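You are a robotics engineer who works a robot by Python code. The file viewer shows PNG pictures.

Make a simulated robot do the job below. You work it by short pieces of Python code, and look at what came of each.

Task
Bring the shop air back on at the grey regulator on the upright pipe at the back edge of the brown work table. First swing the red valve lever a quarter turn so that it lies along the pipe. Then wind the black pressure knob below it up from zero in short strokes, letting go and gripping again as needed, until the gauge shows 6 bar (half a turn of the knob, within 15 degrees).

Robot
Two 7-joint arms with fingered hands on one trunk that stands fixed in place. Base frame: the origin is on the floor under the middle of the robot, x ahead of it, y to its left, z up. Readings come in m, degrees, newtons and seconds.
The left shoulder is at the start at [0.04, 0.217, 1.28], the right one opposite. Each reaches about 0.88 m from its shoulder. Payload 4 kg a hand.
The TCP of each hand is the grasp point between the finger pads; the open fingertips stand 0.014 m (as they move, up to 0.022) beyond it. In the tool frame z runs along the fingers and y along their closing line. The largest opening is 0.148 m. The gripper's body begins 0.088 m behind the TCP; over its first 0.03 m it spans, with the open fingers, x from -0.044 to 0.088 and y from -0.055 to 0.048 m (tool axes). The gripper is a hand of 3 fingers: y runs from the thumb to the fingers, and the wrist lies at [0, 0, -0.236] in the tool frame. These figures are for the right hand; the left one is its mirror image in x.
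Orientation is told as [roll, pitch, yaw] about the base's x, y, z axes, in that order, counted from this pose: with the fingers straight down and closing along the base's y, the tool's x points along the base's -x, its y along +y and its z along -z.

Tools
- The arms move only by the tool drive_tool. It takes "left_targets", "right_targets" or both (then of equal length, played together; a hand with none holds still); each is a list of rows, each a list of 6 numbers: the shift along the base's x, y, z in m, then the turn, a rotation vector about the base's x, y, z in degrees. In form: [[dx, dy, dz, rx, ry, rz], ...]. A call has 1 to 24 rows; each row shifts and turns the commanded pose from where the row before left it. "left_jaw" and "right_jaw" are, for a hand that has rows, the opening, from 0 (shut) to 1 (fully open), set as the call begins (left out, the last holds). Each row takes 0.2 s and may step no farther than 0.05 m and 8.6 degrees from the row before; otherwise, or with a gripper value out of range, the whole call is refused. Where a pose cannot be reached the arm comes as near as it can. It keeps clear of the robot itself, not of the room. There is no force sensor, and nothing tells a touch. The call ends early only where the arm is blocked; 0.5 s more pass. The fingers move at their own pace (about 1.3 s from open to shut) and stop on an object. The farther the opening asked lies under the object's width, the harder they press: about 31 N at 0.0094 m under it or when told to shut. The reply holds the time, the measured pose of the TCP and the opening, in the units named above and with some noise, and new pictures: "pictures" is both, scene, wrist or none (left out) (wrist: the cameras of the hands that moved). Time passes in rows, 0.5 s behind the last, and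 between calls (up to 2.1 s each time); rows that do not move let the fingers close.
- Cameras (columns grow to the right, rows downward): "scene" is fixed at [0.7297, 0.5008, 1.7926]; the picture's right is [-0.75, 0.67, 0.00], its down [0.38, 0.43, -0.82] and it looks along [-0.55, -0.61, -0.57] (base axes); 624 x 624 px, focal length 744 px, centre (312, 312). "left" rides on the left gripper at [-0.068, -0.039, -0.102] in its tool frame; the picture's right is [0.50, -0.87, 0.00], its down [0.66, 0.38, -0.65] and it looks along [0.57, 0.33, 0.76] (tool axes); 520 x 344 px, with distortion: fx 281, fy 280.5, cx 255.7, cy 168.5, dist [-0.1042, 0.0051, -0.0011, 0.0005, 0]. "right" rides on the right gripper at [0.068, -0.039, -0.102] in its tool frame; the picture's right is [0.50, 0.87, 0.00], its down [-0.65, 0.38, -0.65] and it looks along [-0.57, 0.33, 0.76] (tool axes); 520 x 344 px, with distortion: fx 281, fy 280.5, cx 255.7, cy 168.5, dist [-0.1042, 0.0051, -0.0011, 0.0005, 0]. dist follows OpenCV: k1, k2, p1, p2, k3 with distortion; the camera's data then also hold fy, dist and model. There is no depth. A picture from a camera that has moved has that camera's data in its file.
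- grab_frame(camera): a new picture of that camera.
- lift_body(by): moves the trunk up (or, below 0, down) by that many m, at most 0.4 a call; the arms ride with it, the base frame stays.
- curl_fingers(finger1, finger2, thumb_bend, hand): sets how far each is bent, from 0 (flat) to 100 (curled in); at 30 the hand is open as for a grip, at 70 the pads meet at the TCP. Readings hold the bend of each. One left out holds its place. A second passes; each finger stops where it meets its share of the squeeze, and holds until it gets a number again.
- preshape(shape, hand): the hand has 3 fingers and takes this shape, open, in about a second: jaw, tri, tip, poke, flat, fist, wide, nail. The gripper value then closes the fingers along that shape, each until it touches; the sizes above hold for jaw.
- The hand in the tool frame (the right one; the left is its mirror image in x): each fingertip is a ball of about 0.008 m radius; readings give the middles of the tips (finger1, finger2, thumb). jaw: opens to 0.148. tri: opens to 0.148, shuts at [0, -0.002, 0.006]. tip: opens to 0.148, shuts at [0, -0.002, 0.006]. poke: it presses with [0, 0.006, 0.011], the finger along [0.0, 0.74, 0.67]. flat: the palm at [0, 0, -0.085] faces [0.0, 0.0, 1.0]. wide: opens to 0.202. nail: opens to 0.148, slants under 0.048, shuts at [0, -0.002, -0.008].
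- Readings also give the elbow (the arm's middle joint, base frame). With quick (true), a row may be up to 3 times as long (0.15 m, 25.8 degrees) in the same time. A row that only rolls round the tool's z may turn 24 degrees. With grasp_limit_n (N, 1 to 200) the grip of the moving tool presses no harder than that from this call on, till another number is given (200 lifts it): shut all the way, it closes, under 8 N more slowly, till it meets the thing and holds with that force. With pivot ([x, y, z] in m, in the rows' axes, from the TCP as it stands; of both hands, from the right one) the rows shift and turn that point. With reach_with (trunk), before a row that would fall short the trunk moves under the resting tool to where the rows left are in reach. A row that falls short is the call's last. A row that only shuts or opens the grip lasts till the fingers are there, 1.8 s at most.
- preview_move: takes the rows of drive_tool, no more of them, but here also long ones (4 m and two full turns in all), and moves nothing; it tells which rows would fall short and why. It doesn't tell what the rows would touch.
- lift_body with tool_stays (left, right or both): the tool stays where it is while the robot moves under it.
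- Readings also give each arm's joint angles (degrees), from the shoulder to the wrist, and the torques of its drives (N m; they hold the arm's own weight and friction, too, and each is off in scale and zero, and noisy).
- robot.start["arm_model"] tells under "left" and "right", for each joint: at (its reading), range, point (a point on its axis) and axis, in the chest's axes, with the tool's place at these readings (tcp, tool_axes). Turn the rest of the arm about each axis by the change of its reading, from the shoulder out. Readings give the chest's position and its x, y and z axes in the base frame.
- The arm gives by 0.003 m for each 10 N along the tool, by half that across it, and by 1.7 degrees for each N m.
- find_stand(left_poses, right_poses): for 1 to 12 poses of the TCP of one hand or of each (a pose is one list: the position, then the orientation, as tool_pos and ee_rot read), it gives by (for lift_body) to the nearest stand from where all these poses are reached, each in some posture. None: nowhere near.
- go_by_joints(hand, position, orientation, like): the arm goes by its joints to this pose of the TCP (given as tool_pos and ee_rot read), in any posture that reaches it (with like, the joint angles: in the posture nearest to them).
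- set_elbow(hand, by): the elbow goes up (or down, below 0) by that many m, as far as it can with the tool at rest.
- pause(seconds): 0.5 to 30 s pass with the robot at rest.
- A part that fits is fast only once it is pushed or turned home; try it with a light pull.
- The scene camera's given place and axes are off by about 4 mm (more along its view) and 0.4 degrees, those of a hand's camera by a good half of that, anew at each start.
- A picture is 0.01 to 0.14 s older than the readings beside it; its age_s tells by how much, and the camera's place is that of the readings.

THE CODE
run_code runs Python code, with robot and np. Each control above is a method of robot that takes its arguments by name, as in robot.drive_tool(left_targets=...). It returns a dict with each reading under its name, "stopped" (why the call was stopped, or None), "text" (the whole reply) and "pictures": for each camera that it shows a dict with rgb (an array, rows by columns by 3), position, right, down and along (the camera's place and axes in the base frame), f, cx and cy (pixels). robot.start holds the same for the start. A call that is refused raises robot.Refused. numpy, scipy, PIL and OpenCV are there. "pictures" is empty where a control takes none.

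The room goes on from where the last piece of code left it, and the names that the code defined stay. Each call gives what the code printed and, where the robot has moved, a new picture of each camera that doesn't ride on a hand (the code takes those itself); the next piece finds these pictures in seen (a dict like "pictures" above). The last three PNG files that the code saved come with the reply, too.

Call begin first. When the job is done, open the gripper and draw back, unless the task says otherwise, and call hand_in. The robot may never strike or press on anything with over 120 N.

Request:
begin()

```text
The code runs in /workdir/runs/start0.
clock: 0.0
left_tool_pos: [0.2688, 0.1626, 1.4822]
left_ee_rot: [-0.2, -0.1, 0.1]
left_gripper_width: 0.1483
left_shape: jaw
left_bend: [30.0, 30.0, 30.0]
left_fingertips: [[-0.0708, 0.0409, 0.0059], [0.0713, 0.0408, 0.0057], [-0.0001, -0.0825, 0.0063]]
left_joint angles: [155.7, 32.1, -94.4, 91.5, -95.8, 154.9, -84.0]
left_joint torques: [7.41, -3.4, 2.77, -4.44, -0.02, -0.05, 0.01]
left_elbow: [0.1776, 0.3841, 1.5778]
right_tool_pos: [0.3783, -0.0658, 1.4815]
right_ee_rot: [0.0, 0.1, 0.0]
right_gripper_width: 0.1479
right_shape: jaw
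right_bend: [30.0, 30.0, 30.0]
right_fingertips: [[0.0703, 0.0416, 0.0055], [-0.0711, 0.0412, 0.0062], [-0.0004, -0.0823, 0.0064]]
right_joint angles: [149.9, 12.6, -104.3, 67.2, -95.0, 147.4, 88.6]
right_joint torques: [11.79, 1.1, 2.41, -4.38, 0.01, -0.03, 0.01]
right_elbow: [0.2305, -0.2687, 1.5899]
trunk travel left (down, up): [-0.45, 0.056]
chest position: [0.0051, 0.0012, 1.2801]
chest axes: [[1.0, 0.0, -0.0032], [0.0, 1.0, -0.0006], [0.0032, 0.0006, 1.0]]
at 0 s; pictures: scene
```

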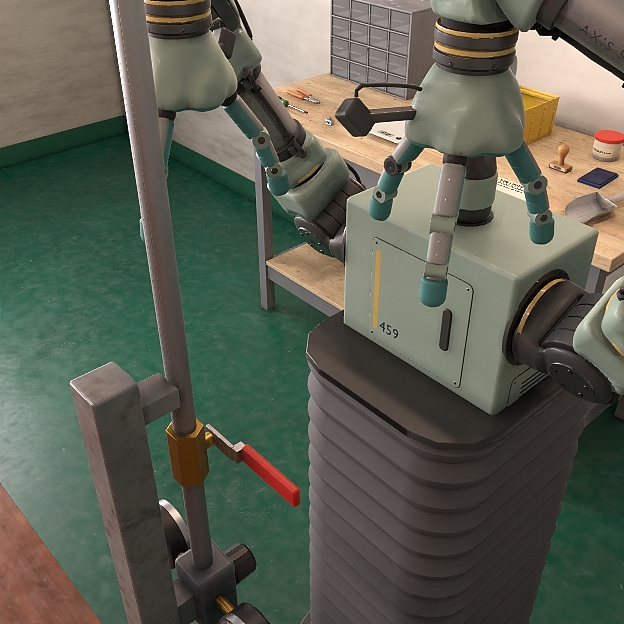

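```python
import json
from PIL import Image
s=robot.start
print([k for k in s.keys()])
print(s['arm_model'])
for k,v in s['pictures'].items():
    print(k,{a:b for a,b in v.items() if a!='rgb'})
for c in ['left','right']:
    r=robot.grab_frame(camera=c)
    p=r['pictures'][c]
    print({a:b for a,b in p.items() if a!='rgb'})
    Image.fromarray(p['rgb']).resize((1040,688),Image.LANCZOS).save(c+'.png')
Image.fromarray(s['pictures']['scene']['rgb']).crop((60,340,360,624)).resize((1200,1136),Image.LANCZOS).save('sc.png')
```

```text
['stopped', 'text', 'clock', 'left_tool_pos', 'left_ee_rot', 'left_gripper_width', 'left_shape', 'left_bend', 'left_fingertips', 'left_joint angles', 'left_joint torques', 'left_elbow', 'right_tool_pos', 'right_ee_rot', 'right_gripper_width', 'right_shape', 'right_bend', 'right_fingertips', 'right_joint angles', 'right_joint torques', 'right_elbow', 'trunk travel left (down, up)', 'chest position', 'chest axes', 'pictures', 'arm_model']
{'left': {'at': [155.75, 32.08, -94.4, 91.53, -95.84, 154.94, -84.01], 'range': [[-66.0, 170.0], [-23.0, 147.0], [-147.0, 147.0], [2.0, 144.0], [-164.0, 164.0], [-164.0, 164.0], [-172.0, 172.0]], 'point': [[0.0359, 0.1457, 0.001], [0.0359, 0.2158, 0.0011], [0.0737, 0.274, 0.0859], [0.1707, 0.3842, 0.2973], [0.2059, 0.3232, 0.3592], [0.2581, 0.1609, 0.4406], [0.2585, 0.1609, 0.3856]], 'axis': [[0.0, -1.0, -0.0006], [-0.9131, -0.0002, 0.4078], [-0.3455, -0.5307, -0.7739], [0.8938, 0.0653, -0.4438], [-0.2767, 0.8589, -0.4309], [0.0869, 0.8614, 0.5005], [-0.0058, 0.0002, 1.0]], 'slides': [False, False, False, False, False, False, False], 'tcp': [0.2595, 0.1609, 0.2049], 'tool_axes': [[-1.0, -0.0006, -0.0058], [-0.0006, 1.0, -0.0002], [0.0058, -0.0002, -1.0]]}, 'right': {'at': [149.93, 12.63, -104.27, 67.19, -95.01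, 147.43, 88.64], 'range': [[-66.0, 170.0], [-23.0, 147.0], [-147.0, 147.0], [2.0, 144.0], [-164.0, 164.0], [-164.0, 164.0], [-172.0, 172.0]], 'point': [[0.0359, -0.1472, 0.0009], [0.0359, -0.2173, 0.0008], [0.0891, -0.2413, 0.0935], [0.223, -0.2689, 0.3116], [0.2757, -0.2161, 0.3685], [0.3669, -0.0675, 0.4412], [0.3672, -0.0675, 0.3862]], 'axis': [[0.0, -1.0, -0.0006], [0.867, 0.0003, -0.4982], [0.4862, -0.2192, 0.8459], [-0.8134, 0.2403, 0.5297], [0.4829, 0.7867, 0.3847], [0.0232, 0.8659, -0.4997], [0.0055, 0.0004, -1.0]], 'slides': [False, False, False, False, False, False, False], 'tcp': [0.3682, -0.0674, 0.2055], 'tool_axes': [[-1.0, 0.0, -0.0055], [0.0, 1.0, 0.0004], [0.0055, 0.0004, -1.0]]}}
scene {'position': array([0.7297, 0.5008, 1.7926]), 'right': array([-0.7461,  0.6658,  0.    ]), 'down': array([ 0.3798,  0.4256, -0.8213]), 'along': array([-0.5469, -0.6128, -0.5704]), 'f': 743.6, 'cx': 312.0, 'cy': 312.0, 'age_s': 0.019}
right {'position': array([ 0.3101, -0.1055,  1.5832]), 'right': array([-5.010e-01,  8.654e-01,  2.000e-04]), 'down': array([0.6551, 0.379 , 0.6536]), 'along': array([ 0.5656,  0.3276, -0.7568]), 'f': 281.0, 'cx': 255.7, 'cy': 168.5, 'fy': 280.5, 'dist': array([-0.1042,  0.0051, -0.0011,  0.0005,  0.    ]), 'model': 'radial', 'age_s': 0.042}
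left {'position': array([0.3373, 0.1229, 1.5847]), 'right': array([-0.4989, -0.8667,  0.0014]), 'down': array([-0.6549,  0.378 ,  0.6544]), 'along': array([-0.5677,  0.3255, -0.7561]), 'f': 281.0, 'cx': 255.7, 'cy': 168.5, 'fy': 280.5, 'dist': array([-0.1042,  0.0051, -0.0011,  0.0005,  0.    ]), 'model': 'radial', 'age_s': 0.035}
{'position': array([0.3373, 0.1229, 1.5847]), 'right': array([-0.4989, -0.8667,  0.0014]), 'down': array([-0.6549,  0.378 ,  0.6544]), 'along': array([-0.5677,  0.3255, -0.7561]), 'f': 281.0, 'cx': 255.7, 'cy': 168.5, 'fy': 280.5, 'dist': array([-0.1042,  0.0051, -0.0011,  0.0005,  0.    ]), 'model': 'radial', 'age_s': 0.035}
{'position': array([ 0.3101, -0.1055,  1.5832]), 'right': array([-5.010e-01,  8.654e-01,  2.000e-04]), 'down': array([0.6551, 0.379 , 0.6536]), 'along': array([ 0.5656,  0.3276, -0.7568]), 'f': 281.0, 'cx': 255.7, 'cy': 168.5, 'fy': 280.5, 'dist': array([-0.1042,  0.0051, -0.0011,  0.0005,  0.    ]), 'model': 'radial', 'age_s': 0.042}
at 0 s; pictures: left.png, right.png, sc.png
```

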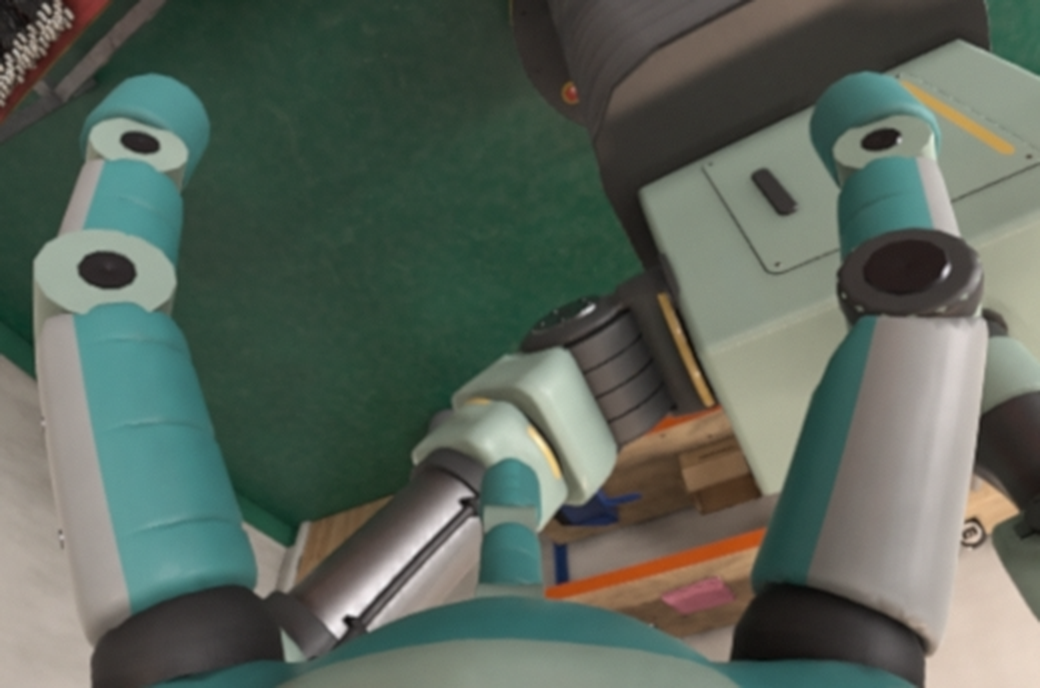

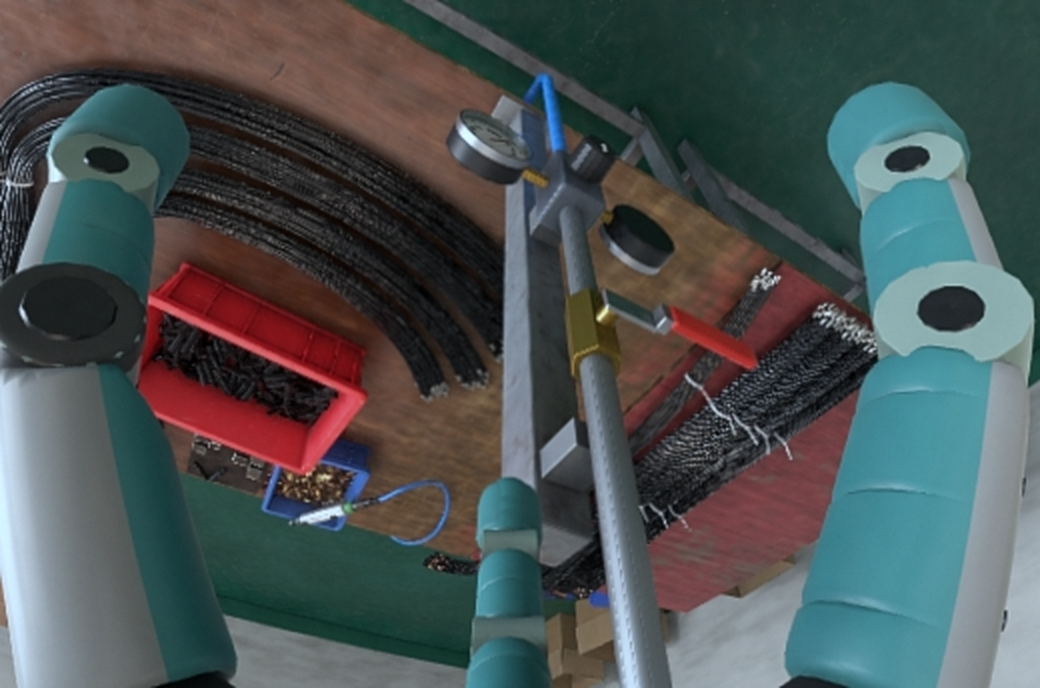

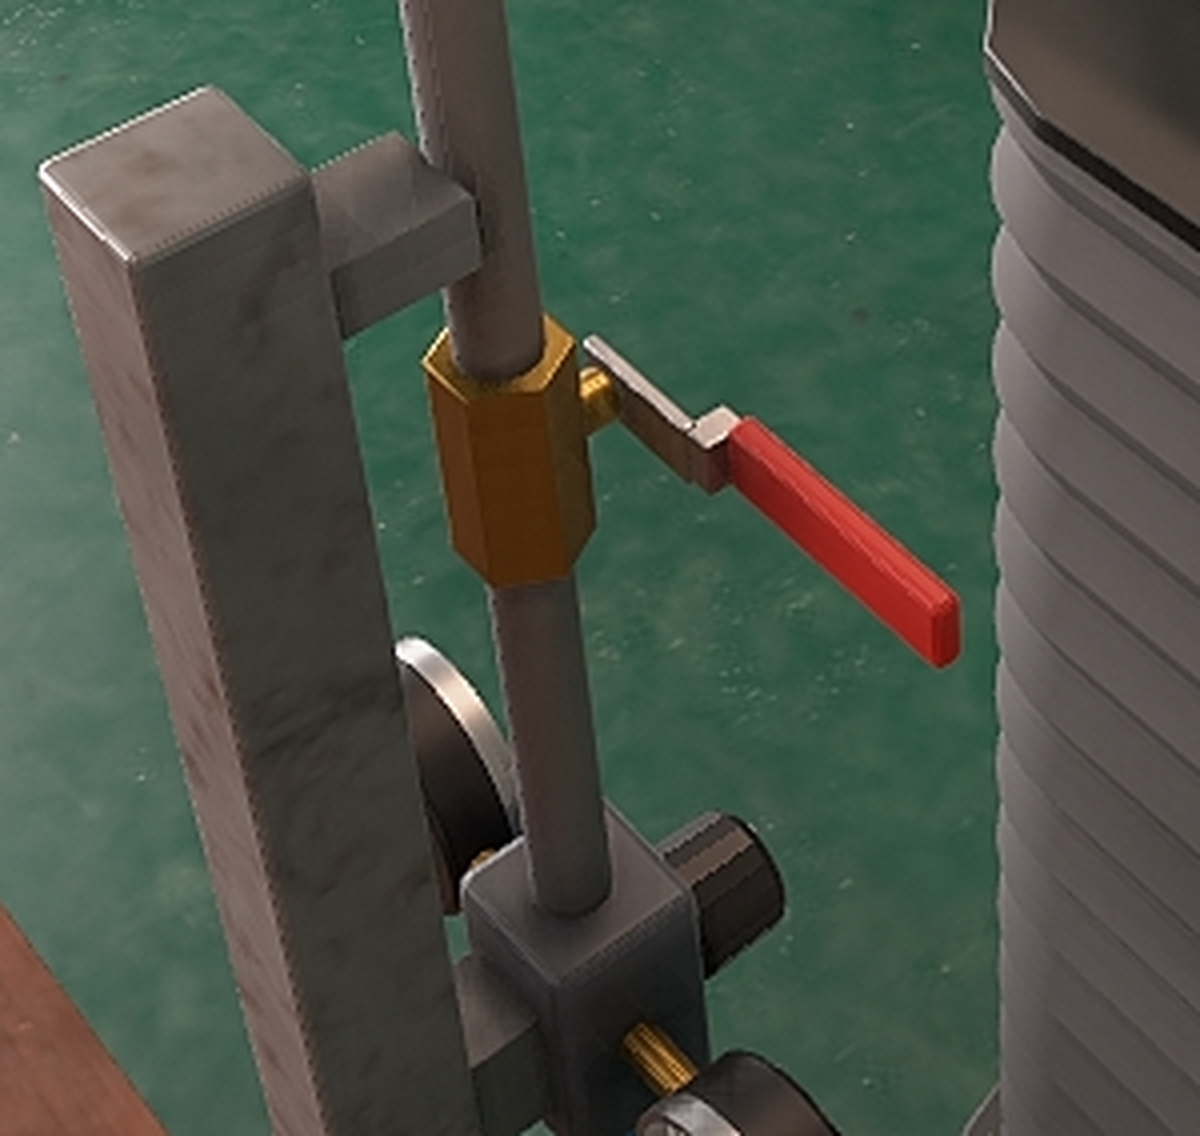

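```python
import cv2
from scipy.spatial.transform import Rotation as Rot
np.set_printoptions(precision=4,suppress=True)
def ray(p,uv):
    K=np.array([[p['f'],0,p['cx']],[0,p.get('fy',p['f']),p['cy']],[0,0,1.]])
    d=np.array(p.get('dist',np.zeros(5)),float)
    xy=cv2.undistortPointsIter(np.array([[uv]],float),K,d,None,None,(3,50,1e-9))[0,0]
    v=xy[0]*np.array(p['right'])+xy[1]*np.array(p['down'])+np.array(p['along'])
    return np.array(p['position']),v/np.linalg.norm(v)
def proj(p,X):
    X=np.atleast_2d(X)-np.array(p['position'])
    c=np.stack([X@p['right'],X@p['down'],X@p['along']],1)
    K=np.array([[p['f'],0,p['cx']],[0,p.get('fy',p['f']),p['cy']],[0,0,1.]])
    d=np.array(p.get('dist',np.zeros(5)),float)
    return cv2.projectPoints(c,np.zeros(3),np.zeros(3),K,d)[0][:,0]
def tri(*obs):
    A=np.zeros((3,3));b=np.zeros(3);rs=[]
    for p,uv in obs:
        o,v=ray(p,uv);M=np.eye(3)-np.outer(v,v);A+=M;b+=M@o;rs.append((o,M))
    X=np.linalg.solve(A,b)
    return X,[round(float(np.linalg.norm(M@(X-o))),4) for o,M in rs]
S0=s['pictures']['scene']; R0=robot.grab_frame(camera='right')['pictures']['right']
Image.fromarray(R0['rgb']).crop((210,20,410,220)).resize((1200,1200),Image.LANCZOS).save('r.png')
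for n,a,b in [('tip',(296.2,497.5),(376,179)),('redstart',(245,450),(337.5,159)),('stem',(210,438.7),(302.5,156.5)),('knob',(247,557),(298,75))]:
    print(n,tri((S0,a),(R0,b)))
```

```text
tip (array([0.4533, 0.1712, 1.3018]), [0.0002, 0.0002])
redstart (array([0.4526, 0.0988, 1.3032]), [0.0001, 0.0001])
stem (array([0.4698, 0.0607, 1.3009]), [0.0041, 0.0041])
knob (array([0.4393, 0.0609, 1.0996]), [0.0042, 0.0042])
at 0 s; pictures: r.png
```

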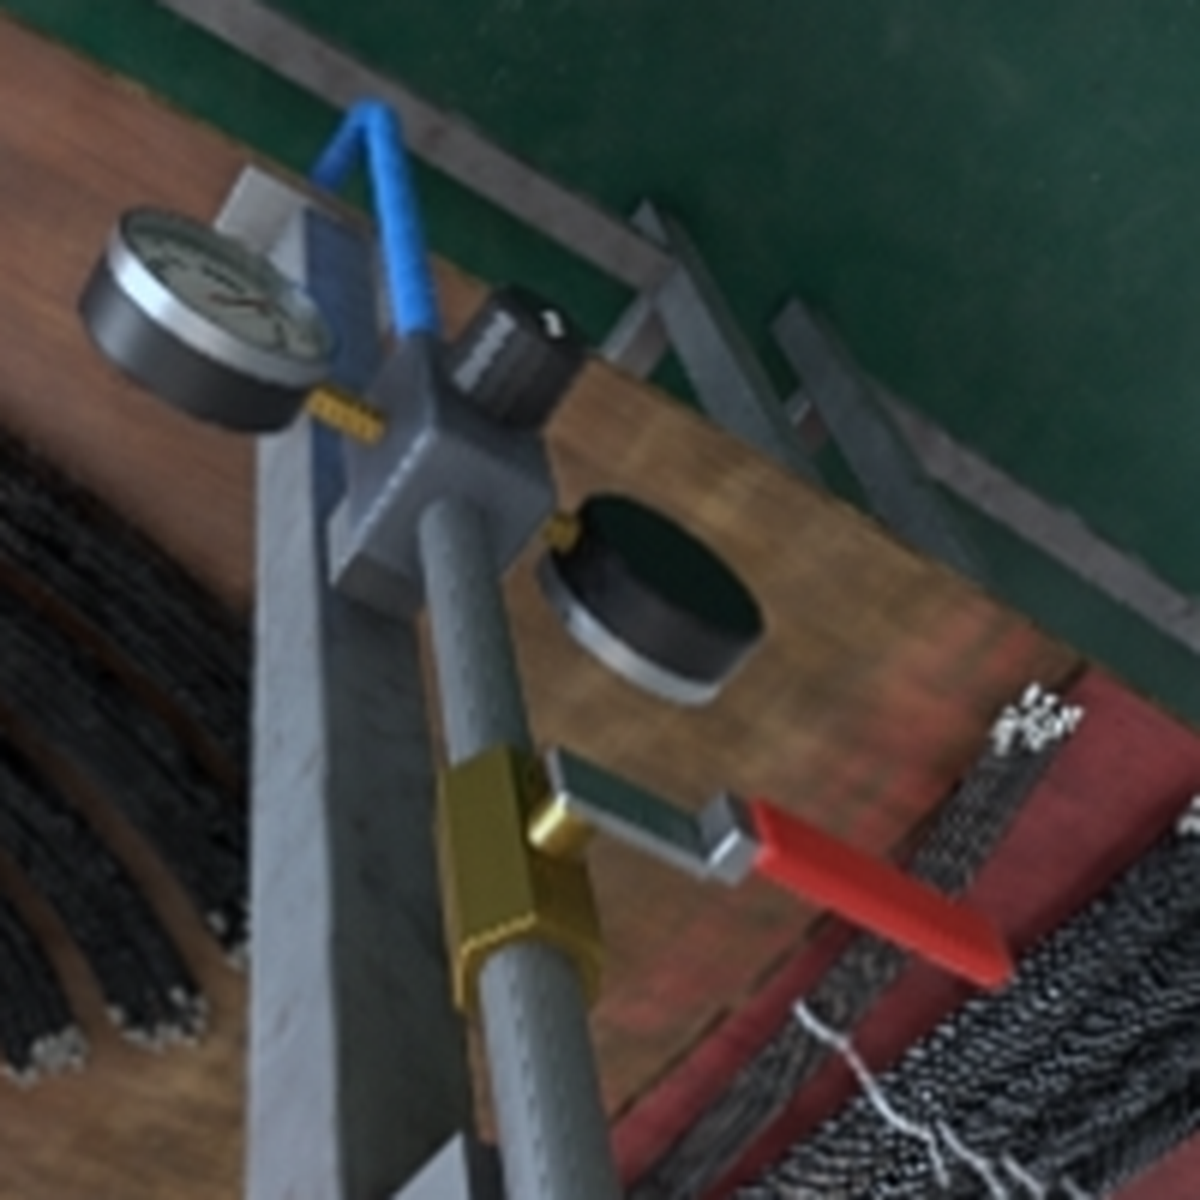

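```python
AM=s['arm_model']
R0T=np.array([[-1,0,0],[0,1,0],[0,0,-1.]])  # columns = tool axes at zero rpy
def rpy2R(rpy): return Rot.from_euler('xyz',rpy,degrees=True).as_matrix()@R0T
def R2rpy(R): return Rot.from_matrix(R@R0T.T).as_euler('xyz',degrees=True)
def fk(hand,q,chest=np.array(s['chest position'])):
    m=AM[hand];R=np.eye(3);t=np.zeros(3);pts=[]
    for i in range(7):
        a=np.array(m['axis'][i]);a=a/np.linalg.norm(a);p=np.array(m['point'][i])
        pts.append(R@p+t+chest)
        Ri=Rot.from_rotvec(a*np.radians(q[i]-m['at'][i])).as_matrix()
        t=R@(p-Ri@p)+t;R=R@Ri
    return R@np.array(m['tcp'])+t+chest,R@np.array(m['tool_axes']).T,np.array(pts)
from scipy.optimize import least_squares
def ik(hand,pos,R,q0,chest=np.array(s['chest position']),w=1e-4):
    rg=np.array(AM[hand]['range'])
    def f(q):
        p,Rr,_=fk(hand,q,chest)
        return np.r_[(p-pos)*10,Rot.from_matrix(Rr@R.T).as_rotvec(),w*np.radians(q-q0)]
    r=least_squares(f,np.clip(q0,rg[:,0]+1,rg[:,1]-1),bounds=(rg[:,0],rg[:,1]))
    return r.x,np.linalg.norm(r.fun[:6])
def mkR(z,y):
    z=np.array(z,float);z/=np.linalg.norm(z);y=np.array(y,float);y-=z*(y@z);y/=np.linalg.norm(y)
    return np.stack([np.cross(y,z),y,z],1)
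print(fk('right',s['right_joint angles']))
for hand in ['left','right']:
  for nm,pos in [('lever',[0.453,0.14,1.302]),('lever2',[0.453,0.055,1.217]),('knob',[0.45,0.055,1.10])]:
    for y in [(0,1,0),(0,0,1),(0,-1,0),(0,0,-1)]:
        R=mkR((1,0,0),y)
        pose=list(pos)+list(R2rpy(R))
        r=robot.find_stand(**{hand+'_poses':[[float(a) for a in pose]]})
        print(hand,nm,y,r['text'])
```

```text
(array([ 0.3735, -0.0661,  1.4852]), array([[-1.    , -0.0009,  0.0051],
       [-0.0009,  1.    , -0.0004],
       [-0.0051, -0.0004, -1.    ]]), array([[ 0.041 , -0.146 ,  1.281 ],
       [ 0.041 , -0.2161,  1.2809],
       [ 0.0943, -0.24  ,  1.3736],
       [ 0.2283, -0.2675,  1.5916],
       [ 0.281 , -0.2147,  1.6484],
       [ 0.3723, -0.066 ,  1.7209],
       [ 0.3726, -0.0661,  1.6659]]))
solution.py:74: UserWarning: Gimbal lock detected. Setting third angle to zero since it is not possible to uniquely determine all angles.
left lever (0, 1, 0) by: -0.2
left lever (0, 0, 1) by: -0.2
left lever (0, -1, 0) by: -0.2
left lever (0, 0, -1) by: -0.2
left lever2 (0, 1, 0) by: -0.2
left lever2 (0, 0, 1) by: -0.2
left lever2 (0, -1, 0) by: -0.2
left lever2 (0, 0, -1) by: -0.2
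left knob (0, 1, 0) by: 0.0
left knob (0, 0, 1) by: 0.0
left knob (0, -1, 0) by: 0.0
left knob (0, 0, -1) by: 0.0
right lever (0, 1, 0) by: -0.2
right lever (0, 0, 1) by: None
right lever (0, -1, 0) by: None
right lever (0, 0, -1) by: -0.2
right lever2 (0, 1, 0) by: 0.0
right lever2 (0, 0, 1) by: 0.0
right lever2 (0, -1, 0) by: 0.0
right lever2 (0, 0, -1) by: 0.0
right knob (0, 1, 0) by: 0.0
right knob (0, 0, 1) by: 0.0
right knob (0, -1, 0) by: 0.0
right knob (0, 0, -1) by: 0.0
at 0 s; pictures: scene
```

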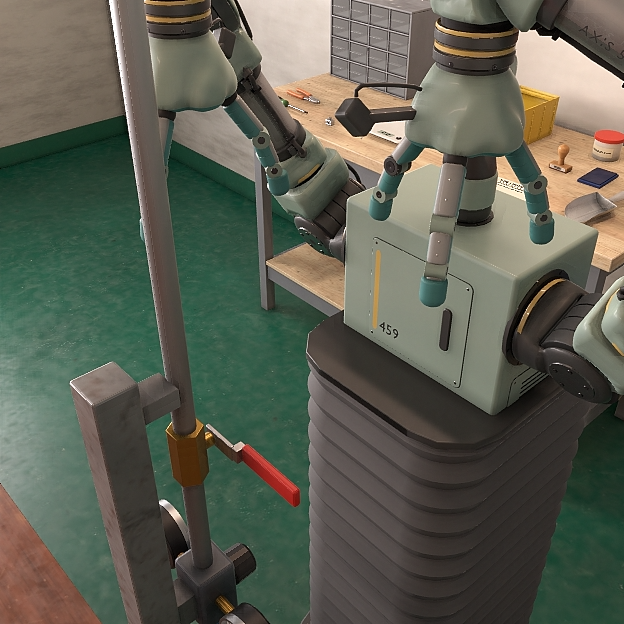

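```python
import warnings; warnings.filterwarnings('ignore')
last=dict(s)
def upd(r):
    for k,v in r.items():
        if k!='pictures': last[k]=v
    return r
def pose(h): return np.array(last[h+'_tool_pos']),rpy2R(last[h+'_ee_rot'])
def rows_to(p0,R0_,p1,R1,step=0.03,astep=6,n=None):
    rv=Rot.from_matrix(R1@R0_.T).as_rotvec(degrees=True);d=np.array(p1)-p0
    if n is None: n=max(1,int(np.ceil(max(np.linalg.norm(d)/step,np.linalg.norm(rv)/astep))))
    return [[float(a) for a in np.r_[d/n,rv/n]] for _ in range(n)]
def show(h):
    print(h,'pos',last[h+'_tool_pos'],'z',pose(h)[1][:,2].round(3),'y',pose(h)[1][:,1].round(3),'w',last[h+'_gripper_width'],'\n  q',last[h+'_joint angles'],'tq',last[h+'_joint torques'],'elbow',last[h+'_elbow'],'stopped',last['stopped'],'t',last['clock'])
def drive(h,rows,jaw=None,**kw):
    for i in range(0,len(rows),24):
        a={h+'_targets':rows[i:i+24]}
        if jaw is not None: a[h+'_jaw']=jaw
        r=upd(robot.drive_tool(**a,**kw))
        if r['stopped']: print('STOPPED',r['text']);break
    return r
def move(h,p1,R1=None,jaw=None,step=0.03,astep=6,**kw):
    p0,R0_=pose(h)
    r=drive(h,rows_to(p0,R0_,p1,R0_ if R1 is None else R1,step,astep),jaw,**kw);show(h);return r
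def prev(h,*wps):
    p0,R0_=pose(h);rows=[]
    for p1,R1 in wps:
        rows+=rows_to(p0,R0_,p1,R1,n=1);p0,R0_=np.array(p1),R1
    r=robot.preview_move(**{h+'_targets':rows});print(r['text']);return r
def snap(c,name=None,crop=None,scale=2):
    p=robot.grab_frame(camera=c)['pictures'][c]
    im=Image.fromarray(p['rgb'])
    if crop: im=im.crop(crop)
    im.resize((int(im.width*scale),int(im.height*scale)),Image.LANCZOS).save((name or c)+'.png')
    return p
def save(p,name,crop=None,scale=2):
    im=Image.fromarray(p['rgb'])
    if crop: im=im.crop(crop)
    im.resize((int(im.width*scale),int(im.height*scale)),Image.LANCZOS).save(name+'.png')
Rv=Rot.from_rotvec([0,0,15],degrees=True).as_matrix()@Rot.from_rotvec([0,-40,0],degrees=True).as_matrix()@R0T
pv=np.array([0.34,-0.06,1.27])
print(Rv[:,2],Rv@np.array([-.57,.33,.76]),pv+Rv@np.array([.068,-.039,-.102]))
q,e=ik('right',pv,Rv,np.array(last['right_joint angles']));print(q,e,fk('right',q)[2])
prev('right',(pv,Rv))
```

```text
[ 0.6209  0.1664 -0.766 ] [ 0.8082  0.5582 -0.2158] [ 0.2364 -0.1281  1.3044]
[ 148.1511   25.8526 -101.6152  144.     -105.4715   77.799   172.    ] 0.0497573745721954 [[ 0.041  -0.146   1.281 ]
 [ 0.041  -0.2161  1.2809]
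 [ 0.0927 -0.2639  1.3648]
 [ 0.2254 -0.349   1.5683]
 [ 0.2301 -0.2579  1.5466]
 [ 0.2018 -0.0933  1.4583]
 [ 0.2343 -0.0853  1.4147]]
right hand would fall short: row 1 (row 1: joint 4 at its end (1 is at the shoulder); short by 0.01 m and 2.0 degrees; the last pose is in reach with the trunk moved by -0.05 m; with reach_with the robot looks for a place from which the rows are in reach)
right fingertips at the last pose, as now bent (base frame): [[0.278, -0.034, 1.221], [0.383, -0.006, 1.313], [0.363, -0.139, 1.267]]
at 0 s; pictures: scene
```

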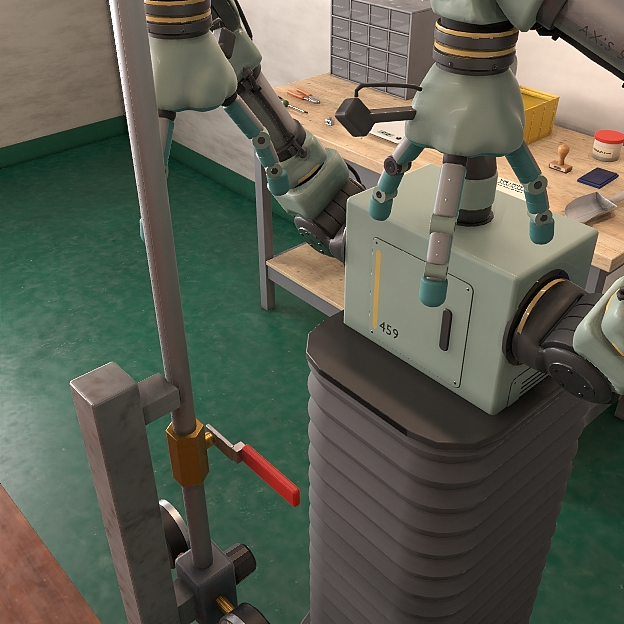

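```python
rng=np.random.default_rng(0)
C0=np.array(s['chest position'])
def sols(h,p,R,dz,n=25):
    rg=np.array(AM[h]['range']);out=[]
    for i in range(n):
        q0=rng.uniform(rg[:,0],rg[:,1]) if i else np.array(last[h+'_joint angles'])
        q,e=ik(h,np.array(p),R,q0,C0+[0,0,dz])
        if e<3e-3 and all(np.abs(q-o)[:6].max()>25 for o in out): out.append(q)
    return out
for h,nm,p,y,dz in [('left','lever',[0.448,0.14,1.302],(0,0,1),-0.2),('left','lever2',[0.448,0.055,1.217],(0,-1,0),-0.2),('right','knob',[0.45,0.055,1.10],(0,1,0),0),('right','knob',[0.45,0.055,1.10],(0,1,0),-0.2),('left','knob',[0.45,0.055,1.10],(0,1,0),0)]:
    print(h,nm,dz)
    for q in sols(h,p,mkR((1,0,0),y),dz):
        print('   ',q.round(0),'elbow',fk(h,q,C0+[0,0,dz])[2][3].round(2))
```

```text
left lever -0.2
    [ 154.   37. -104.  140. -160.  106. -107.] elbow [0.18 0.41 1.36]
    [-14. 147.  61. 140.  81. -92. 142.] elbow [0.13 0.39 1.39]
    [ -15.  147.   62.  140. -154.   93.  -94.] elbow [0.14 0.39 1.39]
    [ 129.   36.  -74.  140.  102. -138.  143.] elbow [0.28 0.41 1.28]
    [ 116.   32.  -58.  140.  119. -164.  155.] elbow [0.32 0.39 1.24]
    [ 170.   31. -124.  140.   78.  -87.  143.] elbow [0.11 0.38 1.4 ]
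    [ -43.  142.   97.  140.   97. -127.  141.] elbow [0.25 0.42 1.31]
left lever2 -0.2
    [132.  17. -94. 143. 164. 151. 146.] elbow [0.31 0.3  1.32]
    [ 136.   17.  -97.  143.  105. -145.   89.] elbow [0.29 0.29 1.33]
    [ 167.    3. -129.  143.   78.  -94.   87.] elbow [0.14 0.21 1.43]
right knob 0
    [  52.    2.  -97.  123.   30. -164.   59.] elbow [ 0.33 -0.2   1.05]
    [  20.   -2.  -69.  123.  -30. -102.   -8.] elbow [ 0.18 -0.17  0.94]
    [-11. -23. -43. 123. 100.  50. 105.] elbow [ 0.   -0.05  0.95]
    [ 15.  -4. -65. 123.  88.  95. 108.] elbow [ 0.15 -0.16  0.94]
    [  0. -13. -52. 123. -48. -70. -34.] elbow [ 0.06 -0.11  0.93]
right knob -0.2
    [ 41. -23. -56. 133.  78. 133.  59.] elbow [ 0.27 -0.05  0.85]
    [  41.  -23.  -56.  133.   -4. -133.  -23.] elbow [ 0.27 -0.05  0.85]
    [ 151.  -23. -124.  133.   94. -115.  111.] elbow [ 0.21 -0.05  1.36]
    [ 151.  -23. -124.  133. -161.  114. -145.] elbow [ 0.21 -0.05  1.36]
left knob 0
    [  19.   14.  -64.  138.  -23. -102.  172.] elbow [0.17 0.28 0.94]
    [  44.   20.  -91.  138.    5. -141. -146.] elbow [0.29 0.31 1.03]
    [-16. -23. -25. 138. -20. -42.  98.] elbow [-0.02  0.06  0.96]
    [ 32.  19. -78. 138.  85. 122. -71.] elbow [0.24 0.31 0.99]
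    [  54.   19. -101.  138.   61.  164.  -86.] elbow [0.33 0.31 1.07]
at 0 s; pictures: none, as the robot has not moved
```

```python
move('right',[0.35,-0.10,1.50])
r=upd(robot.lift_body(by=-0.2));print(r['text'])
prev('right',(pv,Rv))
```

```text
right pos [0.3469, -0.1006, 1.5011] z [-0.002 -0.002 -1.   ] y [-0.     1.    -0.002] w 0.1479 
  q [155.2, 17.2, -106.8, 71.1, -95.0, 151.7, 84.1] tq [10.74, 0.45, 2.39, -4.16, 0.08, 0.03, 0.04] elbow [0.2007, -0.2964, 1.6032] stopped None t 1.9
clock: 4.8
left_tool_pos: [0.2691, 0.162, 1.2826]
left_ee_rot: [-0.2, 0.0, 0.2]
left_gripper_width: 0.1483
left_shape: jaw
left_bend: [30.0, 30.0, 30.0]
left_fingertips: [[-0.0708, 0.0409, 0.0059], [0.0713, 0.0408, 0.0057], [-0.0001, -0.0825, 0.0063]]
left_joint angles: [155.7, 32.1, -94.5, 91.6, -95.4, 154.5, -83.6]
left_joint torques: [6.77, -3.66, 3.4, -3.8, 0.06, -0.09, 0.07]
left_elbow: [0.174, 0.3845, 1.3785]
right_tool_pos: [0.3462, -0.1009, 1.3025]
right_ee_rot: [-0.1, 0.1, 0.0]
right_gripper_width: 0.1479
right_shape: jaw
right_bend: [30.0, 30.0, 30.0]
right_fingertips: [[0.0703, 0.0416, 0.0055], [-0.0711, 0.0412, 0.0062], [-0.0004, -0.0823, 0.0064]]
right_joint angles: [155.2, 17.3, -106.8, 71.2, -95.0, 151.6, 84.3]
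right_joint torques: [9.8, 0.5, 2.35, -4.27, 0.08, -0.11, 0.03]
right_elbow: [0.1977, -0.2971, 1.4028]
trunk travel left (down, up): [-0.25, 0.256]
chest position: [0.0027, -0.0001, 1.0824]
chest axes: [[1.0, 0.0, -0.0029], [0.0, 1.0, -0.0005], [0.0029, 0.0005, 1.0]]
every row is in reach
right fingertips at the last pose, as now bent (base frame): [[0.282, -0.033, 1.218], [0.387, -0.004, 1.31], [0.367, -0.137, 1.264]]
at 5 s; pictures: scene
```

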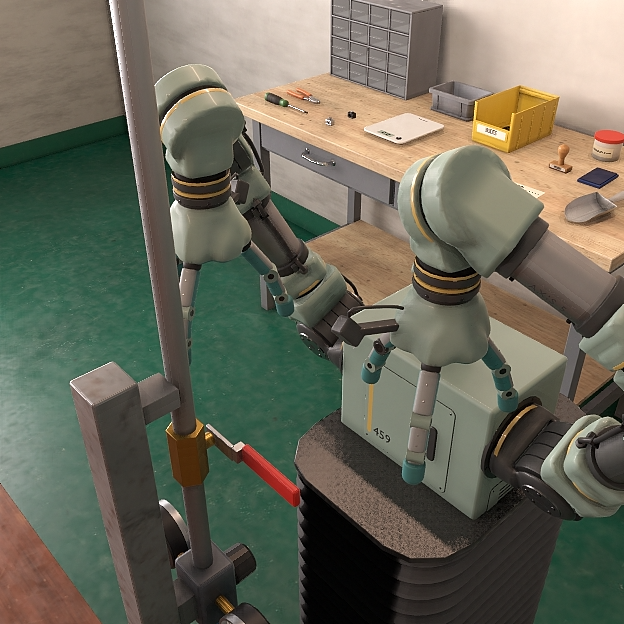

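```python
move('right',pv,Rv)
R1=snap('right','r1',scale=2.5)
```

```text
right pos [0.3412, -0.0586, 1.2683] z [ 0.619  0.165 -0.768] y [-0.254  0.967  0.003] w 0.1479 
  q [148.4, 28.8, -77.7, 112.3, -102.8, 113.8, 129.3] tq [7.85, -2.02, 2.15, -5.57, -0.58, -0.44, -0.03] elbow [0.2113, -0.3669, 1.3685] stopped None t 7.8
at 8 s; pictures: scene, r1.png
```

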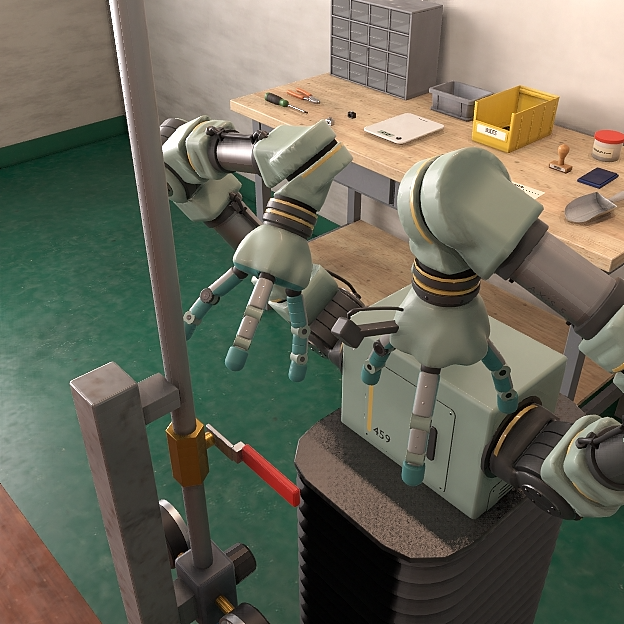

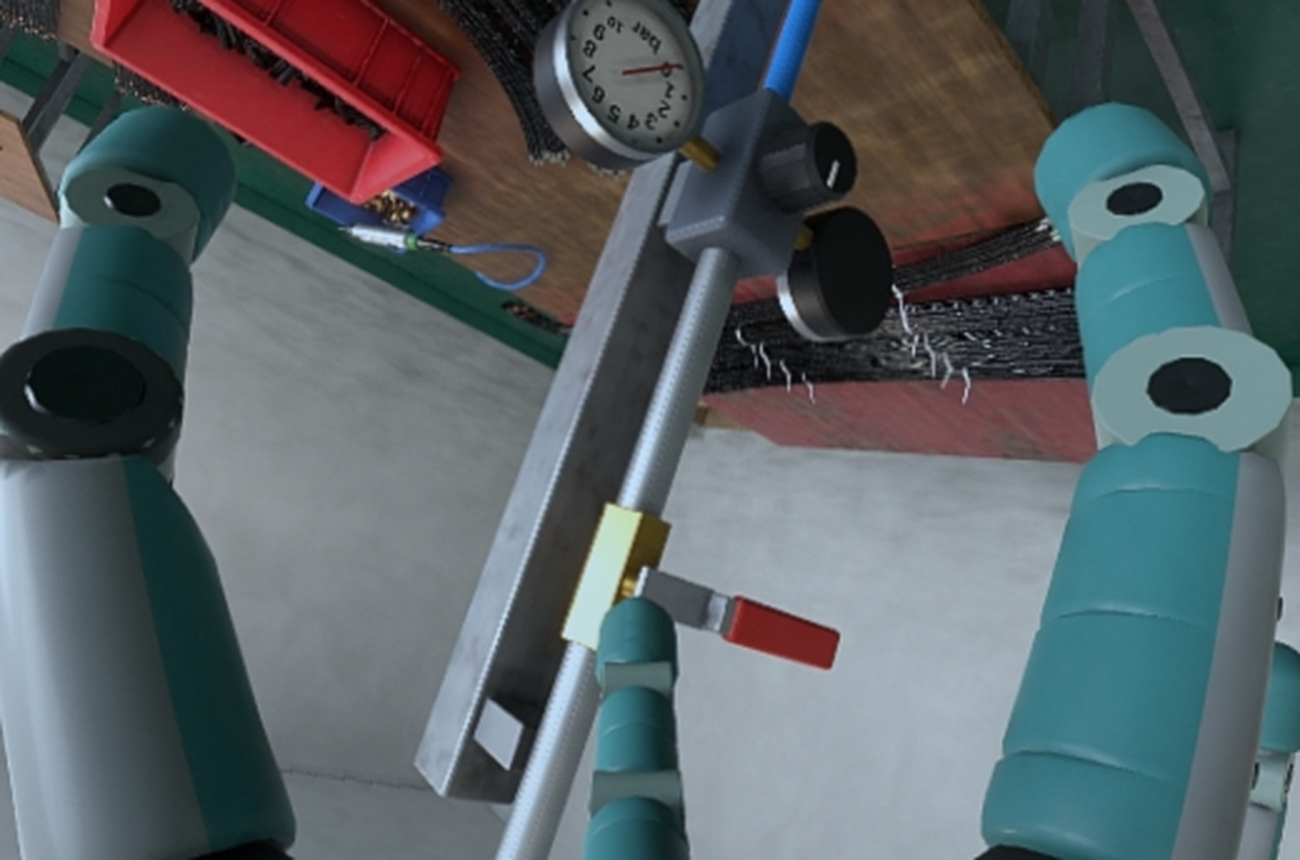

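```python
Rv2=Rot.from_rotvec([0,0,-5],degrees=True).as_matrix()@Rot.from_rotvec([0,-42,0],degrees=True).as_matrix()@R0T
pv2=np.array([0.36,-0.03,1.17])
prev('right',(pv2,Rv2))
move('right',pv2,Rv2)
R2=snap('right','r2',scale=2.5)
```

```text
every row is in reach
right fingertips at the last pose, as now bent (base frame): [[0.315, 0.014, 1.117], [0.42, 0.006, 1.213], [0.358, -0.113, 1.165]]
right pos [0.3612, -0.029, 1.1674] z [ 0.669 -0.057 -0.741] y [ 0.083  0.997 -0.003] w 0.1479 
  q [143.3, 16.1, -84.3, 123.4, -113.9, 116.0, 162.8] tq [9.18, 1.12, 2.9, -4.89, -0.51, -0.19, -0.01] elbow [0.2502, -0.2908, 1.3741] stopped None t 9.2
at 9 s; pictures: scene, r2.png
```

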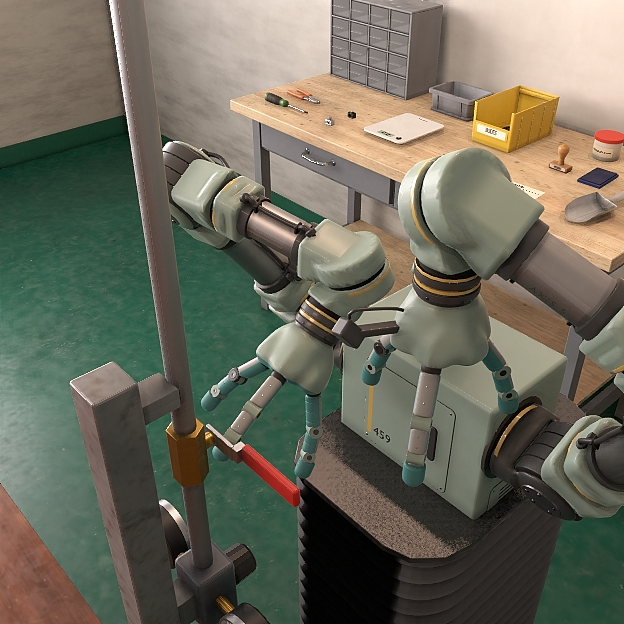

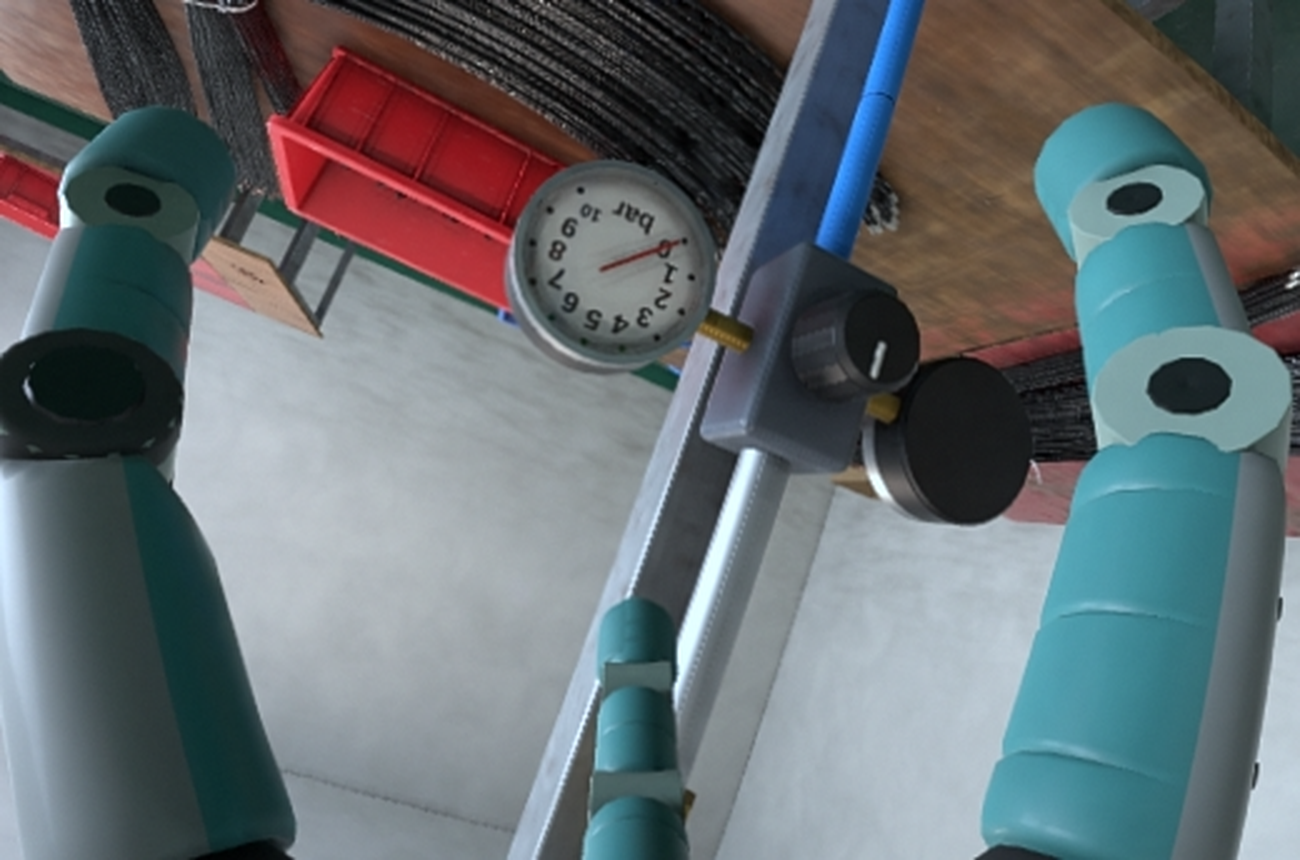

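```python
save(R2,'a',(290,85,410,205),8)
save(R1,'b',(260,25,380,145),8)
save(R1,'c',(215,185,345,285),8)
```

```text
at 9 s; pictures: a.png, b.png, c.png
```

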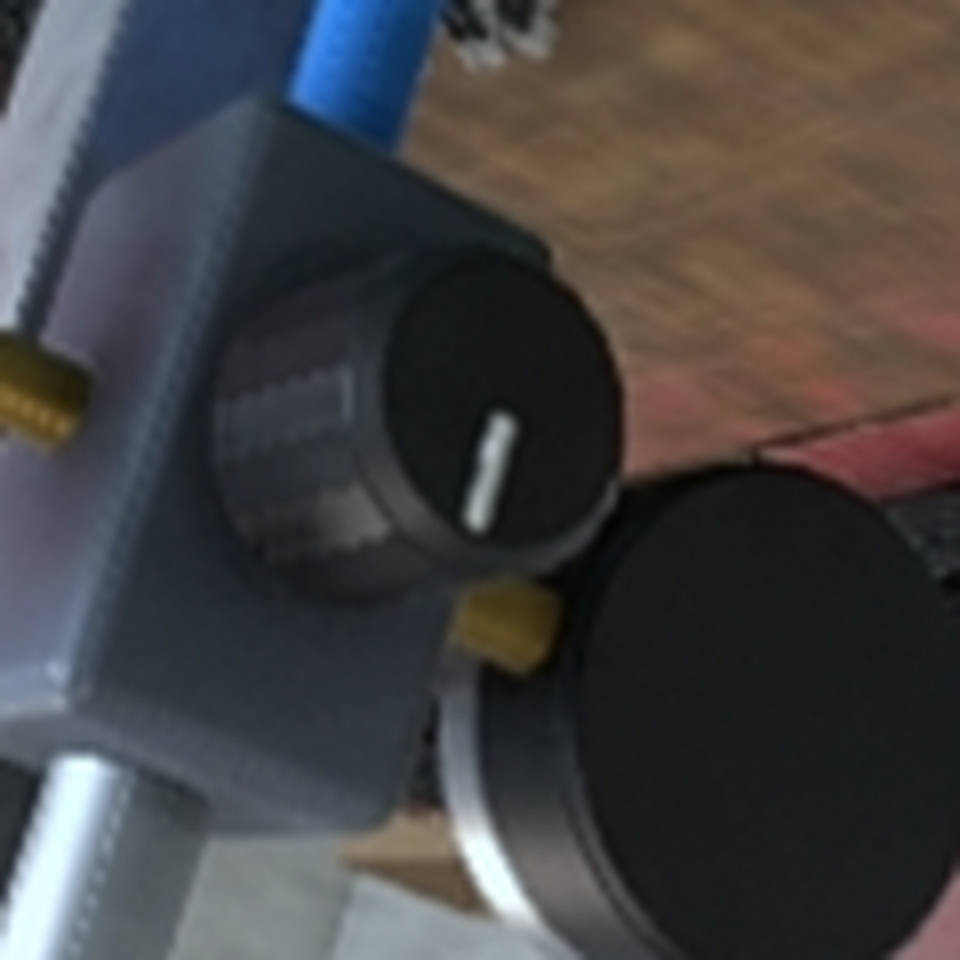

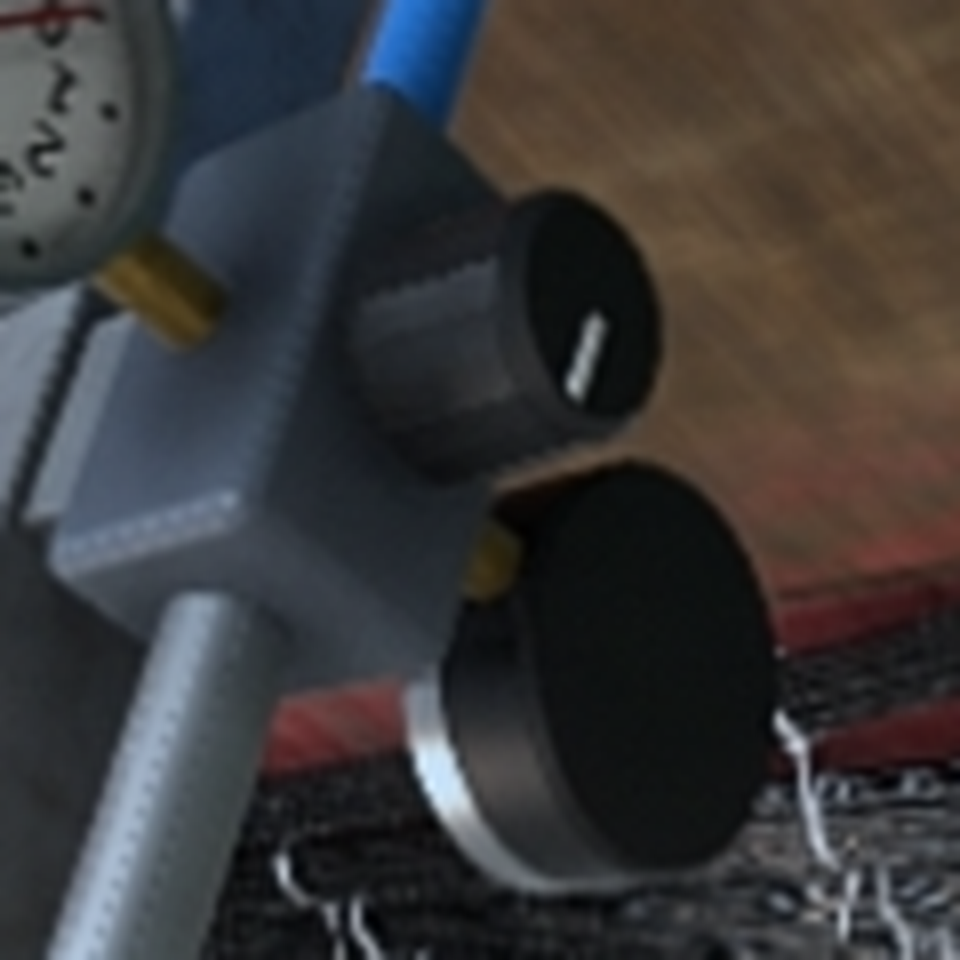

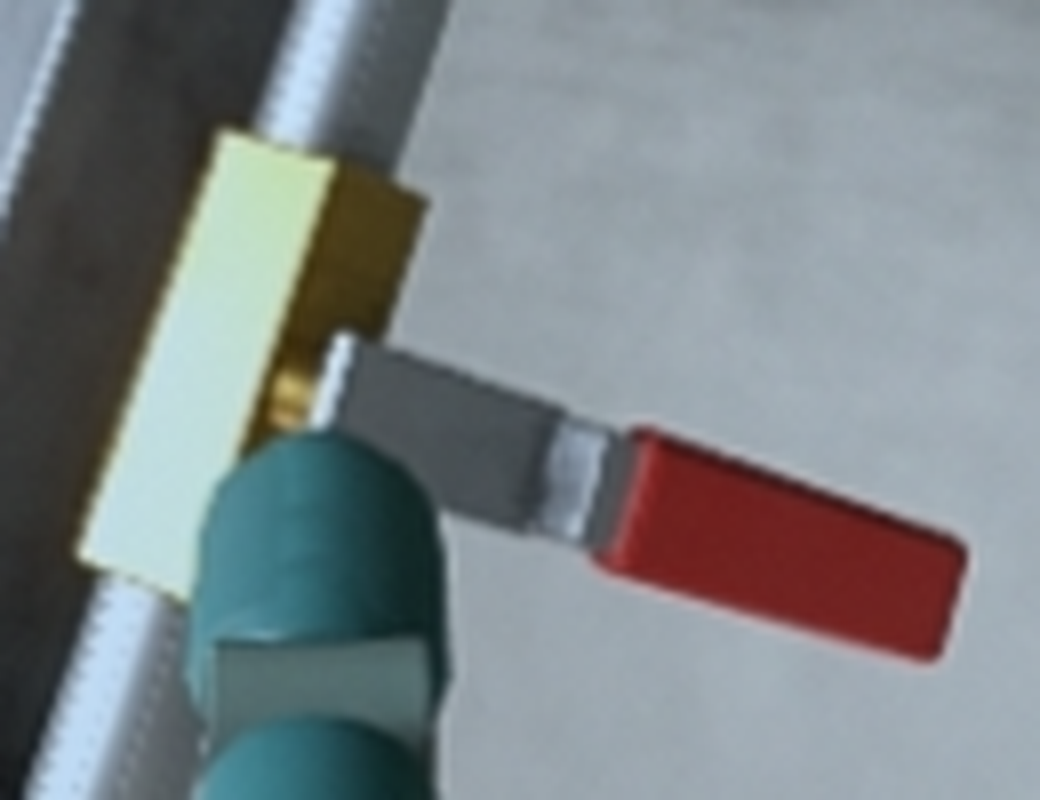

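```python
a=lambda U,V:(290+U/8,85+V/8); b=lambda U,V:(260+U/8,25+V/8); c=lambda U,V:(215+U/8,185+V/8); r0=lambda U,V:(210+U/6,20+V/6); sc=lambda U,V:(60+U/4,340+V/4)
print('mark',tri((R2,a(490,472)),(R1,b(587,355)),(R0,r0(552,322))))
print('knob c',tri((R2,a(503,402)),(R1,b(595,305))))
print('body top front right',tri((R2,a(72,690)),(R1,b(245,510)),(R0,r0(435,432)),(S0,sc(610,805))))
print('body top front left',tri((R2,a(385,820)),(R1,b(440,660)),(R0,r0(553,497)),(S0,sc(692,897))))
print('body bot front right',tri((R2,a(265,97)),(R1,b(380,88))))
print('tip top front',tri((R1,c(935,658)),(R0,r0(1010,975)),(S0,sc(956,598))))
print('tip bot front',tri((R1,c(966,548)),(S0,sc(956,655))))
print('red start top front',tri((R1,c(625,570)),(R0,r0(772,845)),(S0,sc(752,418))))
print('plate end bot',tri((R1,c(352,337)),(R0,r0(555,750))))
print('plate end top',tri((S0,sc(590,338)),(R0,r0(562,795))))
print('hex',tri((R1,c(335,160)),(R0,r0(512,748))),tri((R1,c(222,130)),(R0,r0(442,768))))
def onx(p,uv,x):
    o,v=ray(p,uv);return o+v*(x-o[0])/v[0]
```

```text
mark (array([0.4338, 0.0608, 1.1086]), [0.0011, 0.0012, 0.0011])
knob c (array([0.4299, 0.0576, 1.1033]), [0.0007, 0.0007])
body top front right (array([0.4694, 0.0418, 1.1375]), [0.0029, 0.0012, 0.0019, 0.0051])
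body top front left (array([0.4691, 0.0833, 1.1378]), [0.0015, 0.001, 0.0021, 0.0017])
body bot front right (array([0.4681, 0.0388, 1.0633]), [0.0003, 0.0003])
tip top front (array([0.4512, 0.1716, 1.3107]), [0.0009, 0.0012, 0.0004])
tip bot front (array([0.4515, 0.1728, 1.2939]), [0.0003, 0.0003])
red start top front (array([0.4502, 0.0991, 1.3101]), [0.0015, 0.0017, 0.0013])
plate end bot (array([0.4618, 0.0518, 1.2941]), [0.0006, 0.0006])
plate end top (array([0.4623, 0.0523, 1.3082]), [0.0011, 0.0011])
hex (array([0.4783, 0.054 , 1.2723]), [0.0003, 0.0003]) (array([0.4905, 0.0432, 1.273 ]), [0.0002, 0.0002])
at 9 s; pictures: none, as the robot has not moved
```

```python
PY,PZ=0.0612,1.302
def lever_pose(th,rad=0.085,x=0.450,y0=(0,0,1)):
    Q=Rot.from_rotvec([-th,0,0],degrees=True).as_matrix()
    return np.array([x,PY,PZ])+Q@np.array([0,rad,0]),Q@mkR((1,0,0),y0)
def ikm(hand,pos,R,q0,chest):
    rg=np.array(AM[hand]['range']);mid=rg.mean(1);half=(rg[:,1]-rg[:,0])/2
    def f(q):
        p,Rr,_=fk(hand,q,chest)
        return np.r_[(p-pos)*10,Rot.from_matrix(Rr@R.T).as_rotvec(),0.01*((q-mid)/half)**4,0.003*np.radians(q-q0)]
    r=least_squares(f,np.clip(q0,rg[:,0]+1,rg[:,1]-1),bounds=(rg[:,0],rg[:,1]))
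    return r.x,np.linalg.norm(r.fun[:6]),np.minimum(r.x-rg[:,0],rg[:,1]-r.x).min()
import time;t0=time.time()
for dz in [-0.2,-0.3,-0.4]:
  ch=C0+[0,0,dz]
  for y0 in [(0,0,1),(0,0,-1)]:
    path=[lever_pose(0,x=0.40,y0=y0)]+[lever_pose(t,y0=y0) for t in (0,30,60,90)]+[lever_pose(90,x=0.40,y0=y0)]
    seenq=[]
    for q0 in [[150,35,-100,130,-150,100,-100],[150,35,-100,130,90,-100,140],[150,35,-100,130,-150,100,80],[150,35,-100,130,90,-100,-40],[90,40,-40,120,-100,100,0],[90,40,-40,120,100,-100,0]]:
        q=np.array(q0,float);res=[]
        for p,R in path:
            q,e,m=ikm('left',p,R,q,ch);res.append((q,e,m))
        if max(r[1] for r in res)<5e-3 and all(np.abs(res[0][0]-o).max()>20 for o in seenq):
            seenq.append(res[0][0]);print(dz,y0,'margin',round(min(r[2] for r in res)),res[0][0].round(),res[4][0].round(),fk('left',res[4][0],ch)[2][3].round(2))
print(time.time()-t0)
```

```text
-0.3 (0, 0, 1) margin 7 [ 157.   39.  -88.  127. -147.  110. -128.] [ 155.   22. -103.  131. -156.  108.  -13.] [0.19 0.33 1.3 ]
-0.3 (0, 0, -1) margin 1 [ 154.   39.  -83.  127. -150.  115.   48.] [ 148.   23.  -95.  131. -163.  117.  158.] [0.22 0.33 1.28]
-0.3 (0, 0, -1) margin 8 [ 147.   38.  -75.  127.  109. -124.  -53.] [ 143.   24.  -89.  131.   99. -126.   58.] [0.25 0.34 1.26]
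-0.4 (0, 0, 1) margin 10 [ 160.   34.  -86.  105. -141.  106. -143.] [ 155.   24.  -93.  114. -149.  105.  -32.] [0.19 0.34 1.19]
-0.4 (0, 0, -1) margin 11 [ 156.   34.  -79.  105. -147.  113.   32.] [ 152.   24.  -89.  114. -153.  110.  144.] [0.2  0.34 1.19]
-0.4 (0, 0, -1) margin 21 [ 149.   32.  -68.  105.  109. -124.  -71.] [ 143.   23.  -78.  114.  101. -124.   37.] [0.24 0.33 1.16]
24.737632036209106
at 9 s; pictures: none, as the robot has not moved
```

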